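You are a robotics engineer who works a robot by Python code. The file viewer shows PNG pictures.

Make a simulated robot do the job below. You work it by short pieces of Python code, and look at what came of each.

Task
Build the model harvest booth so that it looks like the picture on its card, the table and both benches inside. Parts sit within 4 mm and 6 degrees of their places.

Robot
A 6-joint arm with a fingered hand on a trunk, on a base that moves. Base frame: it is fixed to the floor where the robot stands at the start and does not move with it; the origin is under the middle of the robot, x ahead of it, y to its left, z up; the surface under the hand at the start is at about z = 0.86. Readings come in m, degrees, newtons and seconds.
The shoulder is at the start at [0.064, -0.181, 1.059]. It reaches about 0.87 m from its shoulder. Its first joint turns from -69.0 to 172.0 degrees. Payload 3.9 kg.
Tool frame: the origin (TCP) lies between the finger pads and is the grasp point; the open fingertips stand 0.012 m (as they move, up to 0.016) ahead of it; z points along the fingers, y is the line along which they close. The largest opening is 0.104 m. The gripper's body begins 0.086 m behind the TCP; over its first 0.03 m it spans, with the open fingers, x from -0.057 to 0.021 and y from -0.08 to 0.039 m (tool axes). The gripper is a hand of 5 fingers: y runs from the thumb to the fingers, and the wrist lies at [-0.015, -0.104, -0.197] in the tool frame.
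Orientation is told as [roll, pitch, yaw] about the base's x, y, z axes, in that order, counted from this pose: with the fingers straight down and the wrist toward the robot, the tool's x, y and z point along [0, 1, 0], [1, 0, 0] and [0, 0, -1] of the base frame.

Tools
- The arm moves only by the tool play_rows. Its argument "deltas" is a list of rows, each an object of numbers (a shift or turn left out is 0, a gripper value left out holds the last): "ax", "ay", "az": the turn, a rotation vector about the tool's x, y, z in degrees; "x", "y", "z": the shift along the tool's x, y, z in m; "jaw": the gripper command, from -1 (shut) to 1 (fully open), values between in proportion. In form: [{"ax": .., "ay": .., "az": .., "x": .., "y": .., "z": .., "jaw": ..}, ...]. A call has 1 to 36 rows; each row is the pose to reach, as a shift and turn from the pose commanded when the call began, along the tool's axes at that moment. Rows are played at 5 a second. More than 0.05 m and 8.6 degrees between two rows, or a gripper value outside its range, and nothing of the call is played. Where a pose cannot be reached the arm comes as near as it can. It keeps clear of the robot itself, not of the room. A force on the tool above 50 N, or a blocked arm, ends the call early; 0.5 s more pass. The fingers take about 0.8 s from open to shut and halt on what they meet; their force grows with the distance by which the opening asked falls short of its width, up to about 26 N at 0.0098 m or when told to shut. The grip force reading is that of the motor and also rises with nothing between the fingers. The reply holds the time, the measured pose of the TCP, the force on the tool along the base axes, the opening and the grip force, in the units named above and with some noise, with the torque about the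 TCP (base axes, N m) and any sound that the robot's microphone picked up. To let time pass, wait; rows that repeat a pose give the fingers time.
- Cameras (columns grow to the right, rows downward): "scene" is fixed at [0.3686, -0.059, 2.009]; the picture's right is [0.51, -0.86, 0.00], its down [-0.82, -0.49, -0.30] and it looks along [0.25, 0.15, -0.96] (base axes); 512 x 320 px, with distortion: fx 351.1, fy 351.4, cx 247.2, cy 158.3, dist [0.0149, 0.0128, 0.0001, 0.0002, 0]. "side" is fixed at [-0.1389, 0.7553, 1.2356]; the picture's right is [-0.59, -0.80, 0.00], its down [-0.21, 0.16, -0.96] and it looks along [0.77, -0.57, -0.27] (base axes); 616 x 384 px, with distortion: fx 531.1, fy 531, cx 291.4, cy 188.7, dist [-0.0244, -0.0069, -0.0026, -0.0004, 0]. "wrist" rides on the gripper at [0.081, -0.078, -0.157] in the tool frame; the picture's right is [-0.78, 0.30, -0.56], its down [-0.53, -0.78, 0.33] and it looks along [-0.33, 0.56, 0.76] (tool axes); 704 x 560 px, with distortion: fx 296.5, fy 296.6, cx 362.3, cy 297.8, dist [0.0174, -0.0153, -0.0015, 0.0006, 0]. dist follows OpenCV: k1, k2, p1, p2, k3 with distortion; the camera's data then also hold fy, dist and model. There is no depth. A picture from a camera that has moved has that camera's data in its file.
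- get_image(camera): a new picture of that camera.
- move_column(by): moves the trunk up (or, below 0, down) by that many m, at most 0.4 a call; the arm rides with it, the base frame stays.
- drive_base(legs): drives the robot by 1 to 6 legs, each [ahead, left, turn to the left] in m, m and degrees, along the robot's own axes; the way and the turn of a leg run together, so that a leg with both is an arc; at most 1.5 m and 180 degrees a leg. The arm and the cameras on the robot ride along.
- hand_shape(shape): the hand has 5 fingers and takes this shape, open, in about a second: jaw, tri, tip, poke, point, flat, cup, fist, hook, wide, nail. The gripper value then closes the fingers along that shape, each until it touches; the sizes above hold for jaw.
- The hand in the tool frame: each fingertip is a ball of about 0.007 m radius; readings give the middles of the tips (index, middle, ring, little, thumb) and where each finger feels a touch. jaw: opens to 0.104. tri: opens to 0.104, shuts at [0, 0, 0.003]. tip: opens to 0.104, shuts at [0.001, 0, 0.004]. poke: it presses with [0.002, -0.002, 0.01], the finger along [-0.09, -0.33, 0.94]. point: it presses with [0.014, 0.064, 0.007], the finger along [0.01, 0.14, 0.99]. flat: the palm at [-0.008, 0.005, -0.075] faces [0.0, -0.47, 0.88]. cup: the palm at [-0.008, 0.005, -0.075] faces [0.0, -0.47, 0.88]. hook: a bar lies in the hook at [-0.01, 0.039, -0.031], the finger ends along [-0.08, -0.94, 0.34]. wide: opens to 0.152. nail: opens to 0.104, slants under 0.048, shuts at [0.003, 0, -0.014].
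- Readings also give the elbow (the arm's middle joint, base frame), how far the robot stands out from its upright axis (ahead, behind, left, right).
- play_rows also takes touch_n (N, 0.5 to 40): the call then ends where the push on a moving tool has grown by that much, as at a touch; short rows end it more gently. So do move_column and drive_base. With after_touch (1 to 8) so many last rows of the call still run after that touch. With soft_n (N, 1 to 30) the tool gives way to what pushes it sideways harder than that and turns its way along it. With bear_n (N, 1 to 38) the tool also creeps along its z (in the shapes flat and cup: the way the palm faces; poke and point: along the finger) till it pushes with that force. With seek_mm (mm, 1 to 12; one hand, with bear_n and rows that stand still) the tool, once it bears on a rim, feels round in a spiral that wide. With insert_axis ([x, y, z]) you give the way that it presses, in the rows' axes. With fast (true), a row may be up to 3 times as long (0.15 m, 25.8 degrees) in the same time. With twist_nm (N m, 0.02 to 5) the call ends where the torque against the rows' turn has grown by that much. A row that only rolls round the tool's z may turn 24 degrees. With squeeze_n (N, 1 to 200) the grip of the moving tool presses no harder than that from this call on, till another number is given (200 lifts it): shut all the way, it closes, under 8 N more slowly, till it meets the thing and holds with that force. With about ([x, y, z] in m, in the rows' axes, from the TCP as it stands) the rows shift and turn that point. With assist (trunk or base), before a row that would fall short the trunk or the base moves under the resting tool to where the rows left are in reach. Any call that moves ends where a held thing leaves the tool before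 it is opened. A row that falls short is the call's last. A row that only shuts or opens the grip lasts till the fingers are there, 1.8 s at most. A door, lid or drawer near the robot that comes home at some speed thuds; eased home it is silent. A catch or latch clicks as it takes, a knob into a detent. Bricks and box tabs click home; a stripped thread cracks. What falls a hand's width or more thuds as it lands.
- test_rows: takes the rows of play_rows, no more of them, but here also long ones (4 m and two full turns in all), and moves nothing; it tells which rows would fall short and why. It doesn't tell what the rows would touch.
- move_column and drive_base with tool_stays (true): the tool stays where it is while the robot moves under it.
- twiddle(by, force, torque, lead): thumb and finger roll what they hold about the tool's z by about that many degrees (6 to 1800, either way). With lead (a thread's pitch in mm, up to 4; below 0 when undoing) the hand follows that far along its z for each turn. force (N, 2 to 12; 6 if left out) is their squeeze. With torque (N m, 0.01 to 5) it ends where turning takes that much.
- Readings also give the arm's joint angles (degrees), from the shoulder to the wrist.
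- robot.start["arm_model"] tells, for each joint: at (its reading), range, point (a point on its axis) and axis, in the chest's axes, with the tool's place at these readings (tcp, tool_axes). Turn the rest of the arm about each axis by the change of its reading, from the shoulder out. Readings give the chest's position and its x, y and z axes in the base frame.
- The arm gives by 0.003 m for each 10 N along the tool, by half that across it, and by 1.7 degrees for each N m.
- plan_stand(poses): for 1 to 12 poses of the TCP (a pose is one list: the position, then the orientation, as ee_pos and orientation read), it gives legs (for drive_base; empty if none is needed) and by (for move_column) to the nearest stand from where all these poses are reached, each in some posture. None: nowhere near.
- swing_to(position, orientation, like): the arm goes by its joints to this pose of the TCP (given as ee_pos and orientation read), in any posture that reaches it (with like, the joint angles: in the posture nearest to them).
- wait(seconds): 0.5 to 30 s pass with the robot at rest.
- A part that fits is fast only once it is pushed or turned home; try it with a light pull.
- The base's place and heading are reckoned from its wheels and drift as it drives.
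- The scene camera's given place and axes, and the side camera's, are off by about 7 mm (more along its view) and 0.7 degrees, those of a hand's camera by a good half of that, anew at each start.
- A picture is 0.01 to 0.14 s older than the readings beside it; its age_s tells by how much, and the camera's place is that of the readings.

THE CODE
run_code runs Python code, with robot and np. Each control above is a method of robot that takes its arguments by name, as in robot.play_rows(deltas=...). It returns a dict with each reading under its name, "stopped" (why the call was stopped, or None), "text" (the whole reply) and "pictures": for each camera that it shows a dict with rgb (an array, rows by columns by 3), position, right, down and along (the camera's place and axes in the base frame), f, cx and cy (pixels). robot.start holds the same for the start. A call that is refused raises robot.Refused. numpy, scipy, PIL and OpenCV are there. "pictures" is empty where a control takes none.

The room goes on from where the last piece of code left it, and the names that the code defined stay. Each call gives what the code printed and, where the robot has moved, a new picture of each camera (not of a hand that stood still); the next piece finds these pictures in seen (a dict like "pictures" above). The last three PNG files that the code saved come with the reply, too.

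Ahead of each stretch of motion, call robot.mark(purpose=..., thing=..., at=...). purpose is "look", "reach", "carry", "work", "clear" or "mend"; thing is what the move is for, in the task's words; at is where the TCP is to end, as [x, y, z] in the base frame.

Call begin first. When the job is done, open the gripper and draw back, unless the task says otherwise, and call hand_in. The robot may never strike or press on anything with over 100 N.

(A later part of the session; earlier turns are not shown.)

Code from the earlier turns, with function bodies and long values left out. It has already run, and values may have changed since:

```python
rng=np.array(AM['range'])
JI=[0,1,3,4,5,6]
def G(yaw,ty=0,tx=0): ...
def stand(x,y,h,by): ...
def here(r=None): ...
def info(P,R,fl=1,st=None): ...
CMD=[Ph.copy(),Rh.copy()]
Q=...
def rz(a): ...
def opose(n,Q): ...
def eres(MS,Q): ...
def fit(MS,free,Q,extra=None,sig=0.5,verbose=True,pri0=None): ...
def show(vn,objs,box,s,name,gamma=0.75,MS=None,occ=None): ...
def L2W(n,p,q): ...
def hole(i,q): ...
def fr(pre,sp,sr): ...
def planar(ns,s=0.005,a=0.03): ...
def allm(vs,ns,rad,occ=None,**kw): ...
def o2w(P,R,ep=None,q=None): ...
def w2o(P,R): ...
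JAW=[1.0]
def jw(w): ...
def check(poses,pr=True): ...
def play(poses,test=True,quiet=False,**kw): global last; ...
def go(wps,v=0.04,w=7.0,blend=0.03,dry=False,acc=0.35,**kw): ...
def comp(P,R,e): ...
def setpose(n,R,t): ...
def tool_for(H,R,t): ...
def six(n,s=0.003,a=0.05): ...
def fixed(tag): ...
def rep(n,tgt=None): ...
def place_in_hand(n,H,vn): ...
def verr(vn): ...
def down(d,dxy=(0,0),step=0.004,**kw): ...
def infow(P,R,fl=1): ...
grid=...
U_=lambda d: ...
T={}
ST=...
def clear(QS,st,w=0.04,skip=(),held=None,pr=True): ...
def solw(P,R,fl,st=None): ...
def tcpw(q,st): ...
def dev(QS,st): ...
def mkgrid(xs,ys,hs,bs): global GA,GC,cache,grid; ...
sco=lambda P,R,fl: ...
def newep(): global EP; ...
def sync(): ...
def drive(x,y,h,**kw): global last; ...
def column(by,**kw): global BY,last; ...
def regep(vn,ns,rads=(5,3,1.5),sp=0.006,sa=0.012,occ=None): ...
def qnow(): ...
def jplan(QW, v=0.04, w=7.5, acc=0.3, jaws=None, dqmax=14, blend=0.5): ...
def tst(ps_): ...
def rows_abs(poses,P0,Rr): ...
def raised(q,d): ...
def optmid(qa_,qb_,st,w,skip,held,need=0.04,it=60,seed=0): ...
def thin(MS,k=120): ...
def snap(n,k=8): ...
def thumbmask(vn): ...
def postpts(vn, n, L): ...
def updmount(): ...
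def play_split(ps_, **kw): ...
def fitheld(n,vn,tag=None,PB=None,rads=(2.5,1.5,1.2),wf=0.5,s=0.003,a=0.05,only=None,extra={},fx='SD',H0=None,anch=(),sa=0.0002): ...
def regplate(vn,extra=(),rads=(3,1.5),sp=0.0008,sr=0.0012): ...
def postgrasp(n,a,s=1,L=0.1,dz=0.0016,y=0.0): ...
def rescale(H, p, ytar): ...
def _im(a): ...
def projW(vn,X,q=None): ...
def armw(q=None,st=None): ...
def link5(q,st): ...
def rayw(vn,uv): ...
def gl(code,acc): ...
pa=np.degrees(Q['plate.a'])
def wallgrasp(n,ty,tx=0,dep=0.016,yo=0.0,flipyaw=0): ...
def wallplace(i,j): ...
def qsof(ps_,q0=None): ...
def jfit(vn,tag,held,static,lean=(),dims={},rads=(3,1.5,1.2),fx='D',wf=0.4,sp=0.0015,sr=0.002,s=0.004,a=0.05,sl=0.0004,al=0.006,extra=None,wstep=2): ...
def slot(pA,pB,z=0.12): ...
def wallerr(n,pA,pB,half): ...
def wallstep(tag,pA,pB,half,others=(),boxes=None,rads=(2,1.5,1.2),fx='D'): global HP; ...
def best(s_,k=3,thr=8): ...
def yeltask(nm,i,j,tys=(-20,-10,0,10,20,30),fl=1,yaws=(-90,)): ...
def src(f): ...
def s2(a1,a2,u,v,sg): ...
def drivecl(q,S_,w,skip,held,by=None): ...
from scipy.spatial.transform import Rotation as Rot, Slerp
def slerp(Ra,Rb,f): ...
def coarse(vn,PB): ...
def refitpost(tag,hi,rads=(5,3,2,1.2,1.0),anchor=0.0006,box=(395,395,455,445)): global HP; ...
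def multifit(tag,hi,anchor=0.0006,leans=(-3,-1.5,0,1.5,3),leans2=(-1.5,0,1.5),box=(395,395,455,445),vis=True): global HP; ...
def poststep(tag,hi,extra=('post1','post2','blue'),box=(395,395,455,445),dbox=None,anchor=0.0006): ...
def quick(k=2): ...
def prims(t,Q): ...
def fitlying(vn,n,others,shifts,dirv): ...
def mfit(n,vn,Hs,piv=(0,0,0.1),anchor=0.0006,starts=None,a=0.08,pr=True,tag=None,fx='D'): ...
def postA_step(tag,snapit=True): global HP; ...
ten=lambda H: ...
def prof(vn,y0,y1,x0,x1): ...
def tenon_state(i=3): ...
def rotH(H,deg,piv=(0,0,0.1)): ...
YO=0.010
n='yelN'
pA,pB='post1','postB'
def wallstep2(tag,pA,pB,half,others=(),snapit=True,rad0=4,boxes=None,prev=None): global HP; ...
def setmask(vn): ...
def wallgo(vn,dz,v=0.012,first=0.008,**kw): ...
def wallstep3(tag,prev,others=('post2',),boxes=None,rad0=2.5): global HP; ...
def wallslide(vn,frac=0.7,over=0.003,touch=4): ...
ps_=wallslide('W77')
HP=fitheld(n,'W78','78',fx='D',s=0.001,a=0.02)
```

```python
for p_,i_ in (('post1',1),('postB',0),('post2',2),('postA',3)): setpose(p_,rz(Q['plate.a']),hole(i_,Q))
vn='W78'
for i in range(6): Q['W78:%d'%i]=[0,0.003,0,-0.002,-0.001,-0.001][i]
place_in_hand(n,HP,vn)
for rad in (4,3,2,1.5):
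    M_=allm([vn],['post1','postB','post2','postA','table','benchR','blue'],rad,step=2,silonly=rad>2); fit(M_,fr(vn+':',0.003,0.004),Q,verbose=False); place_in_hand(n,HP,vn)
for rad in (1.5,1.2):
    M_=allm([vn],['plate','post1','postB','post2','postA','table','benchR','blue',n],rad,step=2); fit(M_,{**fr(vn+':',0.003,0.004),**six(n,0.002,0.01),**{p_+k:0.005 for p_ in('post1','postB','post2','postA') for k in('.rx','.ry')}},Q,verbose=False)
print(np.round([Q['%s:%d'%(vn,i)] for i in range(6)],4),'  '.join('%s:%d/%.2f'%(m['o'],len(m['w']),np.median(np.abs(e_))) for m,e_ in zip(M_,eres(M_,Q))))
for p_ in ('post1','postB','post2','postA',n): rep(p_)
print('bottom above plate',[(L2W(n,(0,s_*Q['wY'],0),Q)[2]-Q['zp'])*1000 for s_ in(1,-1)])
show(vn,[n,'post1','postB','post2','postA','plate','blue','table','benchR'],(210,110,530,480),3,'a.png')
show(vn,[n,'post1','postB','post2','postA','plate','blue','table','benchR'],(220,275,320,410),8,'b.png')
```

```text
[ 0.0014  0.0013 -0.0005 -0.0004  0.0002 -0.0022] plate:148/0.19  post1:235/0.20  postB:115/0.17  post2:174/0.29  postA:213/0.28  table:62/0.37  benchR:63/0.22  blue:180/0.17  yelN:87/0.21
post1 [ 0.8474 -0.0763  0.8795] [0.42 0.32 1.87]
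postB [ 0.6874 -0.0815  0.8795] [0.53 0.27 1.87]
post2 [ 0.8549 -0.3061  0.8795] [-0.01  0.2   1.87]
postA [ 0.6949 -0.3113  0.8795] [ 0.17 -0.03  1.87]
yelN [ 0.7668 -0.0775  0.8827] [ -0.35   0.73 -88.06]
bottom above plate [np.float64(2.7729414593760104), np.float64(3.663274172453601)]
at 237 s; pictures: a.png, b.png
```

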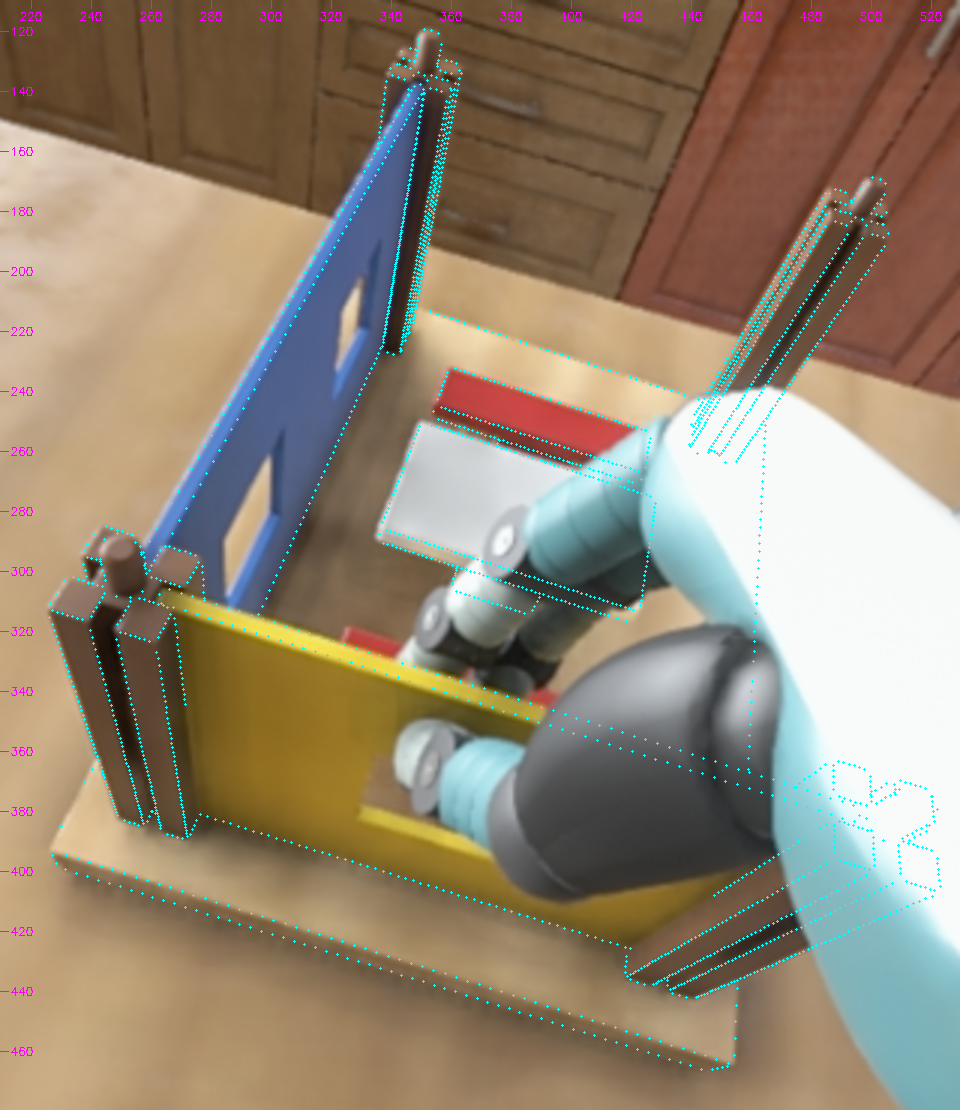

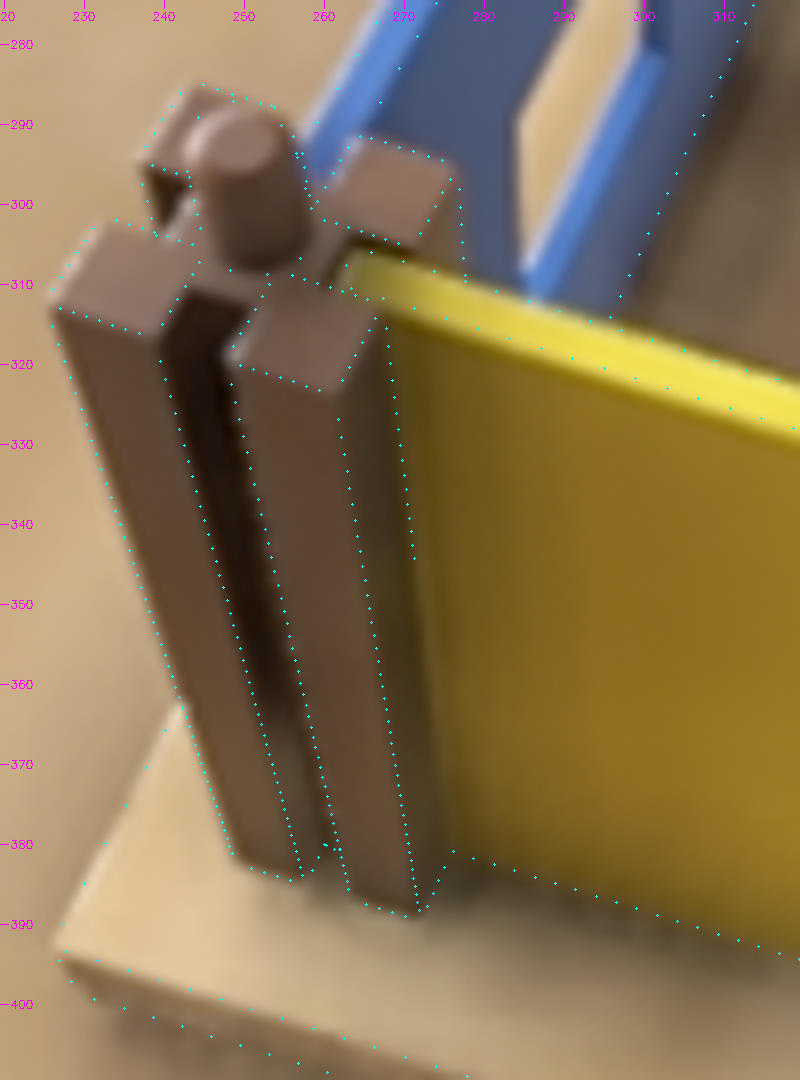

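```python
Rw,mb=slot('post1','postB',0.0); setpose('yelN',Rw,mb)
mkgrid([0,0.03],np.arange(-0.30,0.401,0.04),np.arange(-30,91,10),[0.10,0.175,0.25])
print(len(grid))
def beamplace(k): # k=1 back, 0 front
    return L2W('plate',((2*k-1)*Q['pa'],0,0.12),Q)
def beamsc(P,yaw,fl,lift,tys=(-10,0,10),txs=(-8,0,8)):
    return {(ty,tx):np.minimum(sco(P,G(yaw,ty,tx),fl),sco(P+U_(lift),G(yaw,ty,tx),fl)) for ty in tys for tx in txs}
for fl in (1,-1):
  for yw in (0,180):
    pb=beamsc(beamplace(1)+U_(0.018),pa+yw,fl,0.03); pf=beamsc(beamplace(0)+U_(0.018),pa+yw,fl,0.03)
    k1=beamsc(np.array([0.535,0.18,0.886]),5+yw,fl,0.1); k2=beamsc(np.array([0.491,0.315,0.886]),6+yw,fl,0.1)
    T['beam',fl,yw]=(pb,pf,k1,k2)
    mx=lambda d:np.max(list(d.values()),axis=0)
    print('fl',fl,'yaw',yw,'back',best(mx(pb),2),'front',best(mx(pf),2))
    for nm,a,b in (('1->back',k1,pb),('1->front',k1,pf),('2->back',k2,pb),('2->front',k2,pf)):
        o={k:np.minimum(a[k],b[k]) for k in a}; kk=max(o,key=lambda k:o[k].max()); print('   ',nm,kk,best(o[kk],2),'flat',best(o[0,0],1))
```

```text
1404
fl 1 yaw 0 back ([([0.063, -0.26, 50.0, 0.25], 44.1), ([0.067, -0.3, 50.0, 0.25], 42.7)], 282) front ([([0.022, 0.18, 10.0, 0.25], 45.1), ([0.003, 0.06, 20.0, 0.25], 44.7)], 392)
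    1->back (-10, 0) ([([0.037, -0.3, 70.0, 0.175], 14.6), ([0.033, -0.26, 70.0, 0.25], 10.3)], 2) flat ([([0.037, -0.3, 70.0, 0.25], 8.9)], 1)
    1->front (-10, -8) ([([-0.023, 0.34, 20.0, 0.175], 16.3), ([0.007, 0.34, 20.0, 0.175], 13.1)], 5) flat ([([-0.015, 0.26, 30.0, 0.25], 12.3)], 8)
    2->back (-10, 8) ([([0.018, -0.1, 60.0, 0.25], 5.6), ([0.022, -0.14, 60.0, 0.175], 5.3)], 0) flat ([([0.022, -0.14, 60.0, 0.25], 2.2)], 0)
    2->front (10, 0) ([([-0.019, 0.3, 30.0, 0.175], 4.2), ([-0.015, 0.26, 30.0, 0.175], -3.7)], 0) flat ([([-0.019, 0.3, 30.0, 0.175], -1.8)], 0)
fl 1 yaw 180 back ([([0.067, -0.3, -30.0, 0.1], -99.0), ([0.067, -0.3, -30.0, 0.175], -99.0)], 0) front ([([0.037, -0.3, 70.0, 0.25], 8.8), ([0.022, -0.14, 60.0, 0.25], 5.3)], 1)
    1->back (-10, -8) ([([0.067, -0.3, -30.0, 0.1], -99.0), ([0.067, -0.3, -30.0, 0.175], -99.0)], 0) flat ([([0.067, -0.3, -30.0, 0.1], -99.0)], 0)
    1->front (-10, 8) ([([0.056, -0.18, 60.0, 0.25], -4.5), ([0.022, -0.14, 60.0, 0.25], -6.6)], 0) flat ([([0.048, -0.1, 60.0, 0.25], -16.9)], 0)
    2->back (-10, -8) ([([0.067, -0.3, -30.0, 0.1], -99.0), ([0.067, -0.3, -30.0, 0.175], -99.0)], 0) flat ([([0.067, -0.3, -30.0, 0.1], -99.0)], 0)
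    2->front (-10, 8) ([([0.041, -0.02, 50.0, 0.25], -6.8), ([0.037, 0.02, 50.0, 0.25], -12.5)], 0) flat ([([0.011, -0.02, 60.0, 0.175], -22.6)], 0)
fl -1 yaw 0 back ([([0.067, -0.3, 60.0, 0.25], 22.0), ([0.029, -0.22, 50.0, 0.175], 21.5)], 85) front ([([0.056, -0.18, 40.0, 0.25], 27.3), ([0.026, -0.18, 40.0, 0.25], 27.0)], 220)
    1->back (10, -8) ([([0.033, -0.26, 60.0, 0.25], 13.0), ([0.037, -0.3, 60.0, 0.25], 12.8)], 5) flat ([([0.063, -0.26, 60.0, 0.25], 12.5)], 12)
    1->front (-10, 8) ([([0.026, -0.18, 50.0, 0.25], 12.4), ([0.022, -0.14, 50.0, 0.25], 9.2)], 4) flat ([([0.011, 0.3, 20.0, 0.1], 9.6)], 3)
    2->back (-10, 0) ([([0.029, -0.22, 60.0, 0.1], 10.8), ([0.022, -0.14, 60.0, 0.25], 8.6)], 3) flat ([([0.029, -0.22, 60.0, 0.175], 9.5)], 1)
    2->front (-10, 8) ([([0.026, -0.18, 50.0, 0.1], 4.1), ([-0.011, 0.22, 30.0, 0.25], 3.6)], 0) flat ([([-0.008, 0.18, 30.0, 0.25], -2.1)], 0)
fl -1 yaw 180 back ([([0.067, -0.3, -30.0, 0.1], -99.0), ([0.067, -0.3, -30.0, 0.175], -99.0)], 0) front ([([0.067, -0.3, 70.0, 0.25], 7.1), ([0.063, -0.26, 70.0, 0.25], 5.8)], 0)
    1->back (-10, -8) ([([0.067, -0.3, -30.0, 0.1], -99.0), ([0.067, -0.3, -30.0, 0.175], -99.0)], 0) flat ([([0.067, -0.3, -30.0, 0.1], -99.0)], 0)
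    1->front (-10, 8) ([([0.056, -0.18, 60.0, 0.25], 1.7), ([0.018, -0.1, 60.0, 0.25], -0.9)], 0) flat ([([0.048, -0.1, 60.0, 0.25], -11.1)], 0)
    2->back (-10, -8) ([([0.067, -0.3, -30.0, 0.1], -99.0), ([0.067, -0.3, -30.0, 0.175], -99.0)], 0) flat ([([0.067, -0.3, -30.0, 0.1], -99.0)], 0)
    2->front (-10, 0) ([([0.041, -0.02, 60.0, 0.25], -2.3), ([0.045, -0.06, 50.0, 0.175], -25.2)], 0) flat ([([0.037, 0.02, 40.0, 0.175], -26.0)], 0)
at 237 s; pictures: none, as the robot has not moved
```

```python
mkgrid([0,0.03,0.06,0.1],np.arange(-0.10,0.401,0.04),np.arange(-10,61,5),[0.175,0.22])
fl=1
S1=lambda P,yaw,lift,ty=0,tx=0:np.minimum(sco(np.array(P),G(yaw,ty,tx),1),sco(np.array(P)+U_(lift),G(yaw,ty,tx),1))
k1=np.minimum(S1([0.535,0.18,0.886],5,0.14),S1([0.522,0.30,0.886],5,0.04)); k2=S1([0.491,0.315,0.886],6,0.14)
pb=S1(beamplace(1)+U_(0.018),pa,0.035); pf=S1(beamplace(0)+U_(0.018),pa,0.035)
Rp_=G(pa-90,26); Pp_=wallplace(2,3)+U_(0.102)+rz(Q['plate.a'])@np.array([YO,0,0]); pw=np.minimum(sco(Pp_,Rp_,1),sco(Pp_+U_(0.145),Rp_,1))
for nm,s_ in (('k1',k1),('k2',k2),('pb',pb),('pf',pf),('wall',pw),('k1pf',np.minimum(k1,pf)),('k2pf',np.minimum(k2,pf)),('wall k1',np.minimum(k1,pw))): print(nm,best(s_,4))
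def pair(a,b,thr=14,k=4):
    ia=np.where(a>thr)[0]; ib=np.where(b>thr)[0]
    D=np.linalg.norm(grid[ia,None,:2]-grid[None,ib,:2],axis=2)+0.006*np.abs(grid[ia,None,2]-grid[None,ib,2])+3*np.abs(grid[ia,None,3]-grid[None,ib,3])
    o=np.argsort(D.ravel())[:k]
    for z in o: i,j=np.unravel_index(z,D.shape); print('   ',grid[ia[i]].round(3),round(a[ia[i]]),'->',grid[ib[j]].round(3),round(b[ib[j]]),round(D[i,j],2))
for nm,a,b in (('k1 pb',k1,pb),('k1 pf',k1,pf),('k2 pb',k2,pb),('k2 pf',k2,pf),('wall k1',pw,k1)): print(nm); pair(a,b)
```

```text
k1 ([([-0.093, 0.34, 30.0, 0.175], 22.6), ([-0.096, 0.38, 25.0, 0.175], 22.6), ([-0.096, 0.38, 25.0, 0.22], 19.8), ([-0.093, 0.34, 30.0, 0.22], 19.7)], 72)
k2 ([([-0.096, 0.38, 40.0, 0.22], 17.6), ([-0.096, 0.38, 35.0, 0.22], 15.4), ([-0.096, 0.38, 25.0, 0.22], 13.9), ([-0.093, 0.34, 40.0, 0.22], 13.4)], 40)
pb ([([0.048, -0.1, 45.0, 0.22], 34.6), ([0.048, -0.1, 40.0, 0.22], 34.5), ([0.045, -0.06, 40.0, 0.22], 34.4), ([0.041, -0.02, 40.0, 0.22], 32.4)], 113)
pf ([([-0.008, 0.18, 20.0, 0.22], 36.8), ([-0.067, 0.06, 30.0, 0.22], 36.0), ([0.019, 0.22, 15.0, 0.22], 36.0), ([-0.07, 0.1, 30.0, 0.22], 34.8)], 511)
wall ([([0.026, 0.14, 30.0, 0.175], 23.8), ([0.03, 0.1, 30.0, 0.22], 23.1), ([-0.0, 0.1, 35.0, 0.175], 23.0), ([0.03, 0.1, 25.0, 0.175], 21.7)], 185)
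k1pf ([([-0.081, 0.22, 35.0, 0.22], 9.4), ([-0.081, 0.22, 35.0, 0.175], 7.0), ([-0.019, 0.3, 30.0, 0.175], 5.8), ([-0.078, 0.18, 35.0, 0.175], 5.4)], 1)
k2pf ([([-0.081, 0.22, 35.0, 0.175], 4.5), ([-0.081, 0.22, 35.0, 0.22], 3.8), ([-0.081, 0.22, 40.0, 0.22], 2.5), ([-0.045, 0.26, 35.0, 0.22], 1.7)], 0)
wall k1 ([([-0.052, -0.1, 55.0, 0.22], 10.3), ([-0.052, -0.1, 55.0, 0.175], 10.0), ([-0.063, 0.02, 50.0, 0.22], 7.3), ([-0.055, -0.06, 55.0, 0.22], 7.3)], 2)
k1 pb
    [-0.074  0.14  50.     0.22 ] 15 -> [ 0.007  0.02  50.     0.22 ] 14 0.14
    [-0.081  0.22  40.     0.22 ] 15 -> [ 0.03  0.1  40.    0.22] 15 0.16
    [-0.078  0.18  45.     0.22 ] 16 -> [ 0.033  0.06  45.     0.22 ] 15 0.16
    [-0.074  0.14  50.     0.22 ] 15 -> [ 0.033  0.06  45.     0.22 ] 15 0.16
k1 pf
    [-0.089  0.3   30.     0.175] 14 -> [-0.045  0.26  30.     0.175] 17 0.06
    [-0.078  0.18  45.     0.22 ] 16 -> [-0.078  0.18  35.     0.22 ] 18 0.06
    [-0.085  0.26  35.     0.22 ] 14 -> [-0.045  0.26  30.     0.22 ] 15 0.07
    [-0.081  0.22  40.     0.22 ] 15 -> [-0.078  0.18  35.     0.22 ] 18 0.07
k2 pb
    [-0.096  0.38  40.     0.22 ] 18 -> [ 0.03  0.1  40.    0.22] 15 0.31
    [-0.096  0.38  35.     0.22 ] 15 -> [ 0.03  0.1  40.    0.22] 15 0.34
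    [-0.096  0.38  40.     0.22 ] 18 -> [ 0.033  0.06  40.     0.22 ] 23 0.35
    [-0.096  0.38  35.     0.22 ] 15 -> [ 0.033  0.06  35.     0.22 ] 15 0.35
k2 pf
    [-0.096  0.38  35.     0.22 ] 15 -> [-0.045  0.26  30.     0.22 ] 15 0.16
    [-0.096  0.38  40.     0.22 ] 18 -> [-0.045  0.26  30.     0.22 ] 15 0.19
    [-0.096  0.38  35.     0.22 ] 15 -> [-0.041  0.22  30.     0.22 ] 18 0.2
    [-0.096  0.38  35.     0.22 ] 15 -> [-0.078  0.18  35.     0.22 ] 18 0.2
wall k1
    [-0.027  0.06  45.     0.22 ] 16 -> [-0.074  0.14  50.     0.22 ] 15 0.12
    [-0.027  0.06  45.     0.22 ] 16 -> [-0.078  0.18  45.     0.22 ] 16 0.13
    [-0.    0.1  40.    0.22] 18 -> [-0.078  0.18  45.     0.22 ] 16 0.14
    [-0.    0.1  40.    0.22] 18 -> [-0.074  0.14  50.     0.22 ] 15 0.14
at 237 s; pictures: none, as the robot has not moved
```

```python
print(rng[JI])
for S_ in [(0.02,0.14,30,0.175),(0.02,0.14,30,0.25),(-0.02,0.30,30,0.175),(-0.02,0.30,30,0.25),(0.0,0.40,10,0.25),(-0.05,0.38,20,0.25),(-0.05,0.38,40,0.25),(-0.05,0.2,40,0.25),(0.0,0.1,50,0.25),(0.0,0.0,60,0.25)]:
    st_=stand(*S_); print(S_)
    for P_,yw in (([0.535,0.18,0.886],5),([0.535,0.18,1.02],5),([0.491,0.315,0.886],6),(beamplace(0)+U_(0.018),2),(beamplace(1)+U_(0.018),2)):
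        print('    ',np.round(P_,2),info(*w2o(np.array(P_),G(yw)),1,st_))
```

```text
[[ -66.  170.]
 [ -23.  147.]
 [   2.  144.]
 [-164.  164.]
 [-115.  115.]
 [-172.  172.]]
(0.02, 0.14, 30, 0.175)
     [0.54 0.18 0.89] q [ 13. -11.   0. 113. -25. -88.  17.] m -5 slack 0.236 elbow [0.18 0.09 0.93]
     [0.54 0.18 1.02] q [  31.  -13.    0.  120.  -29. -110.    9.] m 0 slack 0.266 elbow [0.25 0.14 0.97]
     [0.49 0.32 0.89] q [ 16. -35.   0.  98. -48. -75.  19.] m -27 slack 0.175 elbow [0.12 0.2  0.99]
     [ 0.69 -0.2   1.02] None
     [ 0.85 -0.19  1.02] None
(0.02, 0.14, 30, 0.25)
     [0.54 0.18 0.89] q [  8.  -9.   0. 100. -24. -74.  24.] m -5 slack 0.183 elbow [0.15 0.06 1.01]
     [0.54 0.18 1.02] q [ 19. -11.   0. 113. -26. -96.  15.] m -3 slack 0.238 elbow [0.2  0.1  1.03]
     [0.49 0.32 0.89] q [ 12. -29.   0.  85. -45. -65.  29.] m -22 slack 0.130 elbow [0.12 0.16 1.05]
     [ 0.69 -0.2   1.02] None
     [ 0.85 -0.19  1.02] None
(-0.02, 0.3, 30, 0.175)
     [0.54 0.18 0.89] q [ -1.  35.   0. 121.  13. -83.  41.] m 23 slack 0.271 elbow [ 0.19 -0.01  0.97]
     [0.54 0.18 1.02] q [  8.  55.   0. 132.  34. -97.  54.] m 11 slack 0.325 elbow [ 0.27 -0.06  1.06]
     [0.49 0.32 0.89] q [ 11.  -7.   0. 117. -20. -89.  17.] m -1 slack 0.252 elbow [0.14 0.22 0.92]
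     [ 0.69 -0.2   1.02] q [ 21.  78.   0.  54.  74. -61.  -7.] m 52 slack 0.045 elbow [ 0.3  -0.1   1.19]
     [ 0.85 -0.19  1.02] None
(-0.02, 0.3, 30, 0.25)
     [0.54 0.18 0.89] q [ -3.  24.   0. 107.   5. -71.  34.] m 23 slack 0.210 elbow [0.16 0.03 1.02]
     [0.54 0.18 1.02] q [  4.  37.   0. 123.  17. -92.  40.] m 21 slack 0.280 elbow [ 0.22 -0.01  1.06]
     [0.49 0.32 0.89] q [  5.  -5.   0. 104. -19. -75.  23.] m -3 slack 0.198 elbow [0.11 0.2  1.  ]
     [ 0.69 -0.2   1.02] q [ 33.  64.   0.  40.  60. -59. -18.] m 37 slack 0.020 elbow [ 0.31 -0.07  1.22]
     [ 0.85 -0.19  1.02] None
(0.0, 0.4, 10, 0.25)
     [0.54 0.18 0.89] q [ 10.  13.   0.  98.   9. -71.   7.] m 17 slack 0.174 elbow [0.13 0.16 1.01]
     [0.54 0.18 1.02] q [ 19.  17.   0. 112.  14. -94.  11.] m 21 slack 0.232 elbow [0.18 0.14 1.04]
     [0.49 0.32 0.89] q [  8. -13.   0. 102. -14. -72.   2.] m -9 slack 0.190 elbow [0.1  0.3  1.01]
     [ 0.69 -0.2   1.02] None
     [ 0.85 -0.19  1.02] None
(-0.05, 0.38, 20, 0.25)
     [0.54 0.18 0.89] q [  9.  23.   0.  94.  13. -68.  18.] m 27 slack 0.162 elbow [0.13 0.11 1.03]
     [0.54 0.18 1.02] q [ 16.  31.   0. 109.  21. -88.  23.] m 26 slack 0.221 elbow [0.18 0.08 1.06]
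     [0.49 0.32 0.89] q [ 10.  -1.   0.  98. -10. -73.  14.] m 3 slack 0.176 elbow [0.1  0.24 1.01]
     [ 0.69 -0.2   1.02] None
     [ 0.85 -0.19  1.02] None
(-0.05, 0.38, 40, 0.25)
     [0.54 0.18 0.89] None
     [0.54 0.18 1.02] None
     [0.49 0.32 0.89] q [-12.  29.   0. 113.   2. -73.  48.] m 25 slack 0.237 elbow [0.15 0.1  1.04]
     [ 0.69 -0.2   1.02] None
     [ 0.85 -0.19  1.02] None
(-0.05, 0.2, 40, 0.25)
     [0.54 0.18 0.89] q [  2.  21.   0. 102.  -2. -74.  41.] m 21 slack 0.191 elbow [ 0.18 -0.01  1.02]
     [0.54 0.18 1.02] q [ 10.  30.   0. 118.   8. -97.  41.] m 18 slack 0.256 elbow [ 0.24 -0.02  1.05]
     [0.49 0.32 0.89] q [ 12.  -4.   0.  94. -24. -75.  34.] m 1 slack 0.159 elbow [0.13 0.14 1.01]
     [ 0.69 -0.2   1.02] None
     [ 0.85 -0.19  1.02] None
(0.0, 0.1, 50, 0.25)
     [0.54 0.18 0.89] q [ -1.  13.   0. 107. -14. -81.  48.] m 12 slack 0.213 elbow [ 0.22 -0.05  1.  ]
     [0.54 0.18 1.02] q [   9.   18.    0.  123.   -8. -105.   43.] m 9 slack 0.279 elbow [ 0.28 -0.02  1.02]
     [0.49 0.32 0.89] q [ 12. -10.   0.  92. -35. -77.  44.] m -4 slack 0.152 elbow [0.17 0.09 1.01]
     [ 0.69 -0.2   1.02] None
     [ 0.85 -0.19  1.02] None
(0.0, 0.0, 60, 0.25)
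     [0.54 0.18 0.89] q [  4.  12.   0. 101. -18. -84.  56.] m 13 slack 0.186 elbow [ 0.25 -0.08  1.  ]
     [0.54 0.18 1.02] q [  14.   16.    0.  115.  -14. -107.   48.] m 8 slack 0.246 elbow [ 0.3  -0.04  1.02]
     [0.49 0.32 0.89] q [ 20.  -6.   0.  80. -35. -79.  56.] m 2 slack 0.112 elbow [0.21 0.05 1.03]
     [ 0.69 -0.2   1.02] None
     [ 0.85 -0.19  1.02] None
at 237 s; pictures: none, as the robot has not moved
```

```python
for by in (0.22,0.25):
    mkgrid([0,0.03,0.06],np.arange(-0.06,0.401,0.04),np.arange(15,66,5),[by]); print('BY',by)
    k1=np.min([S1([0.535,0.185,0.886],5,0.14),S1([0.529,0.233,0.886],5,0.03),S1([0.54,0.11,0.886],5,0.03)],axis=0); k2=S1([0.491,0.315,0.886],6,0.14)
    pb=S1(beamplace(1)+U_(0.018),pa,0.035); pf=S1(beamplace(0)+U_(0.018),pa,0.035)
    pw=np.minimum(sco(Pp_,Rp_,1),sco(Pp_+U_(0.145),Rp_,1))
    for nm,s_ in (('k1',k1),('k2',k2),('pb',pb),('pf',pf),('wall',pw),('k1pf',np.minimum(k1,pf)),('k1pb',np.minimum(k1,pb)),('k2pf',np.minimum(k2,pf)),('wall k1',np.minimum(k1,pw)),('wall k1 pb',np.min([k1,pw,pb],axis=0))): print(nm,best(s_,3))
    for nm,a,b in (('k1 pb',k1,pb),('k1 pf',k1,pf),('k2 pb',k2,pb),('k2 pf',k2,pf),('wall k1',pw,k1)): print(nm); pair(a,b,13,2)
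    pl=np.min([S1(L2W('plate',(0,y_,0.14),Q),pa-90,0.03) for y_ in (-0.09,0,0.09)],axis=0); print('poles place',best(pl,3))
    for i_ in range(1,8):
        c_=opose('pole%d'%i_,Q)[1]; s_=S1(c_+U_(0.003),6,0.15); print('  pole',i_,best(np.minimum(s_,pl),2),best(s_,1))
```

```text
BY 0.22
k1 ([([-0.056, 0.38, 25.0, 0.22], 27.1), ([-0.056, 0.38, 20.0, 0.22], 21.0), ([-0.053, 0.34, 25.0, 0.22], 19.7)], 29)
k2 ([([-0.056, 0.38, 35.0, 0.22], 12.4), ([-0.019, -0.02, 65.0, 0.22], 10.1), ([-0.056, 0.38, 25.0, 0.22], 10.0)], 8)
pb ([([0.045, -0.06, 40.0, 0.22], 34.4), ([0.041, -0.02, 40.0, 0.22], 32.4), ([0.045, -0.06, 45.0, 0.22], 30.0)], 37)
pf ([([-0.008, 0.18, 20.0, 0.22], 36.8), ([0.019, 0.22, 15.0, 0.22], 36.0), ([-0.034, 0.14, 25.0, 0.22], 34.8)], 106)
wall ([([0.03, 0.1, 30.0, 0.22], 23.1), ([0.03, 0.1, 35.0, 0.22], 21.3), ([0.033, 0.06, 25.0, 0.22], 21.1)], 60)
k1pf ([([-0.045, 0.26, 30.0, 0.22], 12.6), ([-0.019, 0.3, 30.0, 0.22], 12.5), ([-0.019, 0.3, 25.0, 0.22], 9.8)], 4)
k1pb ([([-0.019, -0.02, 55.0, 0.22], 8.3), ([-0.015, -0.06, 55.0, 0.22], 6.7), ([-0.023, 0.02, 55.0, 0.22], 5.4)], 1)
k2pf ([([-0.045, 0.26, 35.0, 0.22], 1.7), ([0.007, 0.34, 30.0, 0.22], -1.8), ([-0.045, 0.26, 30.0, 0.22], -3.0)], 0)
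wall k1 ([([-0.03, 0.1, 45.0, 0.22], 7.4), ([-0.027, 0.06, 45.0, 0.22], 4.5), ([-0.03, 0.1, 40.0, 0.22], 3.1)], 0)
wall k1 pb ([([-0.015, -0.06, 50.0, 0.22], 2.2), ([-0.019, -0.02, 45.0, 0.22], -0.7), ([-0.015, -0.06, 45.0, 0.22], -2.1)], 0)
k1 pb
    [-0.041  0.22  40.     0.22 ] 14 -> [ 0.03  0.1  40.    0.22] 15 0.14
    [-0.041  0.22  40.     0.22 ] 14 -> [ 0.03  0.1  45.    0.22] 13 0.17
k1 pf
    [-0.045  0.26  35.     0.22 ] 16 -> [-0.045  0.26  30.     0.22 ] 15 0.03
    [-0.049  0.3   30.     0.22 ] 18 -> [-0.045  0.26  30.     0.22 ] 15 0.04
k2 pb
k2 pf
wall k1
    [-0.004  0.14  40.     0.22 ] 13 -> [-0.041  0.22  40.     0.22 ] 14 0.09
    [ 0.022  0.18  35.     0.22 ] 14 -> [-0.015  0.26  35.     0.22 ] 14 0.09
poles place ([([0.007, 0.02, 45.0, 0.22], 6.3), ([0.037, 0.02, 35.0, 0.22], 6.0), ([0.033, 0.06, 35.0, 0.22], 6.0)], 0)
  pole 1 ([([-0.015, -0.06, 60.0, 0.22], -5.6), ([-0.019, -0.02, 60.0, 0.22], -6.4)], 0) ([([-0.056, 0.38, 35.0, 0.22], 1.3)], 0)
  pole 2 ([([-0.023, 0.02, 60.0, 0.22], -1.8), ([-0.015, -0.06, 60.0, 0.22], -2.5)], 0) ([([-0.056, 0.38, 35.0, 0.22], 6.0)], 0)
  pole 3 ([([-0.023, 0.02, 60.0, 0.22], 4.1), ([-0.019, -0.02, 60.0, 0.22], 3.3)], 0) ([([-0.056, 0.38, 40.0, 0.22], 19.7)], 83)
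  pole 4 ([([-0.023, 0.02, 60.0, 0.22], 4.1), ([0.007, 0.02, 45.0, 0.22], 3.3)], 0) ([([-0.056, 0.38, 45.0, 0.22], 21.9)], 130)
  pole 5 ([([-0.023, 0.02, 60.0, 0.22], 4.1), ([0.003, 0.06, 50.0, 0.22], 3.0)], 0) ([([-0.053, 0.34, 55.0, 0.22], 25.8)], 159)
  pole 6 ([([0.007, 0.02, 45.0, 0.22], 6.3), ([0.037, 0.02, 35.0, 0.22], 6.0)], 0) ([([-0.049, 0.3, 40.0, 0.22], 35.4)], 228)
  pole 7 ([([0.007, 0.02, 45.0, 0.22], 6.3), ([0.033, 0.06, 35.0, 0.22], 6.0)], 0) ([([0.011, 0.3, 40.0, 0.22], 35.1)], 145)
BY 0.25
k1 ([([-0.056, 0.38, 25.0, 0.25], 24.4), ([-0.053, 0.34, 30.0, 0.25], 23.3), ([-0.049, 0.3, 35.0, 0.25], 22.3)], 51)
k2 ([([-0.056, 0.38, 35.0, 0.25], 17.1), ([-0.053, 0.34, 40.0, 0.25], 14.5), ([-0.056, 0.38, 30.0, 0.25], 13.6)], 27)
pb ([([0.045, -0.06, 45.0, 0.25], 33.1), ([0.045, -0.06, 40.0, 0.25], 28.3), ([0.041, -0.02, 45.0, 0.25], 27.8)], 31)
pf ([([-0.03, 0.1, 25.0, 0.25], 38.7), ([-0.004, 0.14, 20.0, 0.25], 37.9), ([0.026, 0.14, 20.0, 0.25], 37.4)], 113)
wall ([([0.03, 0.1, 35.0, 0.25], 23.3), ([0.033, 0.06, 30.0, 0.25], 21.4), ([0.003, 0.06, 40.0, 0.25], 20.8)], 47)
k1pf ([([-0.019, 0.3, 30.0, 0.25], 10.9), ([-0.045, 0.26, 35.0, 0.25], 10.4), ([-0.045, 0.26, 30.0, 0.25], 9.1)], 3)
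k1pb ([([-0.019, -0.02, 55.0, 0.25], 8.4), ([-0.015, -0.06, 55.0, 0.25], 6.8), ([-0.015, -0.06, 60.0, 0.25], 5.0)], 1)
k2pf ([([-0.045, 0.26, 35.0, 0.25], 1.3), ([0.007, 0.34, 30.0, 0.25], -2.2), ([-0.041, 0.22, 35.0, 0.25], -2.7)], 0)
wall k1 ([([-0.027, 0.06, 45.0, 0.25], 4.5), ([-0.03, 0.1, 45.0, 0.25], 3.5), ([-0.015, -0.06, 50.0, 0.25], 2.6)], 0)
wall k1 pb ([([-0.015, -0.06, 50.0, 0.25], 2.6), ([0.011, -0.02, 45.0, 0.25], -4.9), ([0.015, -0.06, 45.0, 0.25], -6.0)], 0)
k1 pb
    [-0.038  0.18  45.     0.25 ] 15 -> [ 0.03  0.1  45.    0.25] 17 0.1
    [-0.034  0.14  50.     0.25 ] 14 -> [ 0.03  0.1  45.    0.25] 17 0.11
k1 pf
    [-0.023  0.34  25.     0.25 ] 15 -> [ 0.011  0.3   25.     0.25 ] 19 0.05
    [-0.019  0.3   30.     0.25 ] 14 -> [ 0.011  0.3   25.     0.25 ] 19 0.06
k2 pb
    [-0.053  0.34  40.     0.25 ] 14 -> [ 0.03  0.1  45.    0.25] 17 0.28
    [-0.053  0.34  40.     0.25 ] 14 -> [ 0.033  0.06  40.     0.25 ] 17 0.29
k2 pf
    [-0.056  0.38  30.     0.25 ] 14 -> [ 0.011  0.3   25.     0.25 ] 19 0.13
    [-0.026  0.38  35.     0.25 ] 13 -> [ 0.011  0.3   25.     0.25 ] 19 0.15
wall k1
    [-0.    0.1  40.    0.25] 14 -> [-0.034  0.14  50.     0.25 ] 14 0.11
    [-0.    0.1  40.    0.25] 14 -> [-0.038  0.18  45.     0.25 ] 15 0.12
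poles place ([([0.033, 0.06, 40.0, 0.25], 6.8), ([0.007, 0.02, 50.0, 0.25], 6.4), ([0.037, 0.02, 40.0, 0.25], 6.0)], 0)
  pole 1 ([([-0.015, -0.06, 60.0, 0.25], -5.3), ([-0.023, 0.02, 60.0, 0.25], -5.6)], 0) ([([-0.053, 0.34, 45.0, 0.25], 5.2)], 0)
  pole 2 ([([-0.023, 0.02, 60.0, 0.25], -1.3), ([-0.015, -0.06, 60.0, 0.25], -1.6)], 0) ([([-0.056, 0.38, 35.0, 0.25], 10.1)], 2)
  pole 3 ([([-0.019, -0.02, 60.0, 0.25], 4.3), ([0.003, 0.06, 55.0, 0.25], 3.3)], 0) ([([-0.056, 0.38, 40.0, 0.25], 23.1)], 110)
  pole 4 ([([0.007, 0.02, 50.0, 0.25], 6.4), ([-0.019, -0.02, 60.0, 0.25], 4.3)], 0) ([([-0.056, 0.38, 45.0, 0.25], 25.2)], 141)
  pole 5 ([([0.03, 0.1, 45.0, 0.25], 4.0), ([0.026, 0.14, 50.0, 0.25], 3.3)], 0) ([([-0.056, 0.38, 50.0, 0.25], 28.6)], 154)
  pole 6 ([([0.033, 0.06, 40.0, 0.25], 6.8), ([0.007, 0.02, 50.0, 0.25], 6.4)], 0) ([([-0.019, 0.3, 40.0, 0.25], 37.8)], 201)
  pole 7 ([([0.033, 0.06, 40.0, 0.25], 6.8), ([0.007, 0.02, 50.0, 0.25], 6.3)], 0) ([([0.022, 0.18, 50.0, 0.25], 35.6)], 108)
at 237 s; pictures: none, as the robot has not moved
```

```python
n='yelF'; TY=26
Pg,Rg=wallgrasp(n,TY,yo=YO); print(infow(Pg,Rg),infow(Pg+U_(0.05),Rg),infow(Pg+U_(0.12),Rg))
q0=qnow(); q1=raised(q0,np.array([-0.004,0,0.06])); q3=solw(Pg+U_(0.042),Rg,1); q2=solw(Pg+U_(0.075)+[0,-0.01,0],Rg,1)
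QS,ps_=jplan([q0,q1,q2,q3],v=0.04,w=7.5,jaws=[jw(0.022),jw(0.024),jw(0.024),jw(0.024)])
cl=clear(QS[:4],here(),0.022,skip=('yelN',)); cl=clear(QS[3:],here(),0.024); check(ps_); print(np.array([o2w(p[0],p[1])[0] for p in ps_])[::2].round(3))
print(ST['card'])
```

```text
q [ 63.  26.   0.  39.  38. -66.   1.] m 36 slack 0.019 elbow [0.4  0.09 1.13] q [ 65.  26.   0.  44.  36. -73.   5.] m 41 slack 0.026 elbow [0.4  0.09 1.14] q [ 72.  26.   0.  45.  34. -79.   7.] m 35 slack 0.028 elbow [0.41 0.09 1.17]
  clear {'ring': (0.009, 'postB', 0), 'palm': (0.032, 'postB', 0)}
  clear {'thumb': (0.022, 'yelF', 14), 'fing': (0.017, 'yelN', 0), 'ring': (0.028, 'yelN', 1)}
rows 18 margin 32 slack 0.019 elbow z 1.108 max dq 7 err 0.0000 end q [ 65.  26.   0.  43.  37. -72.   4.]
[[ 0.774 -0.08   0.994]
 [ 0.773 -0.07   1.035]
 [ 0.779 -0.039  1.023]
 [ 0.783 -0.007  1.016]
 [ 0.786  0.026  1.014]
 [ 0.789  0.059  1.017]
 [ 0.791  0.091  1.025]
 [ 0.792  0.122  1.037]
 [ 0.794  0.145  1.023]]
(array([[ 0.8694, -0.1166,  0.4802],
       [ 0.1036,  0.9932,  0.0535],
       [-0.4831,  0.0032,  0.8755]]), array([0.922 , 0.4045, 0.9907]), array([0.002 , 0.209 , 0.1507]))
at 237 s; pictures: none, as the robot has not moved
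```

```python
pc,Rc=o2w(*CMD); JAW[0]=jw(0.022)
ps_=go([(pc+[-0.003,0,0.062],Rc,jw(0.022)),(Pg+U_(0.068)+[-0.004,-0.015,0],Rg,jw(0.024)),(Pg+U_(0.04),Rg,jw(0.024))],v=0.04,w=7.5,dry=True,blend=0.02)
QS=qsof(ps_); clear(QS[:3],here(),0.022,skip=('yelN',)); clear(QS[3:],here(),0.024); print(np.array([o2w(p[0],p[1])[0] for p in ps_])[::2].round(3))
robot.mark(purpose='clear',thing='yellow wall',at=[float(x) for x in ps_[2][0]])
play([(CMD[0]+U_(0.0005),CMD[1],jw(0.022))])
robot.mark(purpose='reach',thing='second yellow wall',at=[float(x) for x in ps_[-1][0]])
play_split(ps_)
snap('W79'); fixed('79'); setmask('W79')
vn='W79'
for i in range(6): Q['W79:%d'%i]=Q['W73:%d'%i]
for rad in (5,3,1.5):
    M_=allm([vn],['rackB','pole5','pole7','yelF'],rad,step=3,silonly=rad>2); fit(M_,fr(vn+':',0.003,0.006),Q,verbose=False)
for rad in (2,1.5,1.2):
    M_=allm([vn],['rackB','pole5','pole7','yelF'],rad,step=3)+allm(['D79'],['yelF'],1.2,step=2,silonly=True)
    fit(M_,{**fr(vn+':',0.003,0.006),**planar(['yelF'],0.001,0.01),'yelF.ry':0.03,'yelF.rx':0.003},Q,verbose=False)
print(np.round([Q['%s:%d'%(vn,i)] for i in range(6)],4),'  '.join('%s:%d/%.2f'%(m['o'],len(m['w']),np.median(np.abs(e_))) for m,e_ in zip(M_,eres(M_,Q)))); rep('yelF')
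show(vn,['yelF','pole6','pole7','rackB'],(0,200,520,560),3,'a.png')
show('D79',['yelN','postB','post1','plate'],(300,120,460,215),8,'b.png')
```

```text
rows 18 margin 32 slack 0.020 elbow z 1.076 max dq 9 err 0.0000 end q [ 65.  26.   0.  43.  37. -71.   4.]
  clear {'ring': (0.01, 'postB', 0), 'palm': (0.033, 'postB', 0)}
  clear {'thumb': (0.02, 'yelF', 14), 'fing': (0.017, 'yelF', 14), 'ring': (0.027, 'yelF', 14)}
[[ 0.773 -0.08   0.995]
 [ 0.772 -0.075  1.04 ]
 [ 0.774 -0.043  1.043]
 [ 0.777 -0.011  1.042]
 [ 0.78   0.02   1.041]
 [ 0.782  0.052  1.04 ]
 [ 0.785  0.083  1.039]
 [ 0.788  0.115  1.038]
 [ 0.792  0.142  1.021]]
{'stopped': None, 'clock': 239.3, 'ee_pos': [0.777, -0.0884, 0.9821], 'orientation': [24.7, -2.2, -91.1], 'ft_force': [-0.2, 0.3, 0.0], 'torque': [0.04, -0.03, 0.02], 'gripper_width': 0.0218, 'grasp_force': 0.0}
fingertips: [[0.0088, 0.0183, 0.0045], [-0.0096, 0.0175, 0.0031], [-0.0253, -0.0079, -0.057], [-0.036, -0.0082, -0.0618], [0.0, -0.0185, 0.0034]]
joints allow a turn about the tool's z of: [10.0, -140.0]
{'stopped': None, 'clock': 243.4, 'ee_pos': [0.7988, 0.141, 1.0106], 'orientation': [26.1, 0.4, 5.3], 'ft_force': [0.6, 0.0, -1.3], 'torque': [-0.01, 0.03, 0.04], 'gripper_width': 0.0227, 'grasp_force': 0.0}
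fingertips: [[0.0088, 0.0187, 0.0044], [-0.009, 0.019, 0.004], [-0.0253, -0.0079, -0.057], [-0.036, -0.0082, -0.0618], [0.0003, -0.0202, 0.0025]]
joints allow a turn about the tool's z of: [50.0, -10.0]
[-0.0015 -0.0004  0.0004  0.0032 -0.0103  0.0024] rackB:310/0.19  pole5:44/0.16  pole7:115/0.33  yelF:115/0.22  yelF:72/0.17
yelF [0.7952 0.1381 0.8678] [ 0.17 -0.15  6.42]
at 243 s; pictures: scene, wrist, side, a.png, b.png
```

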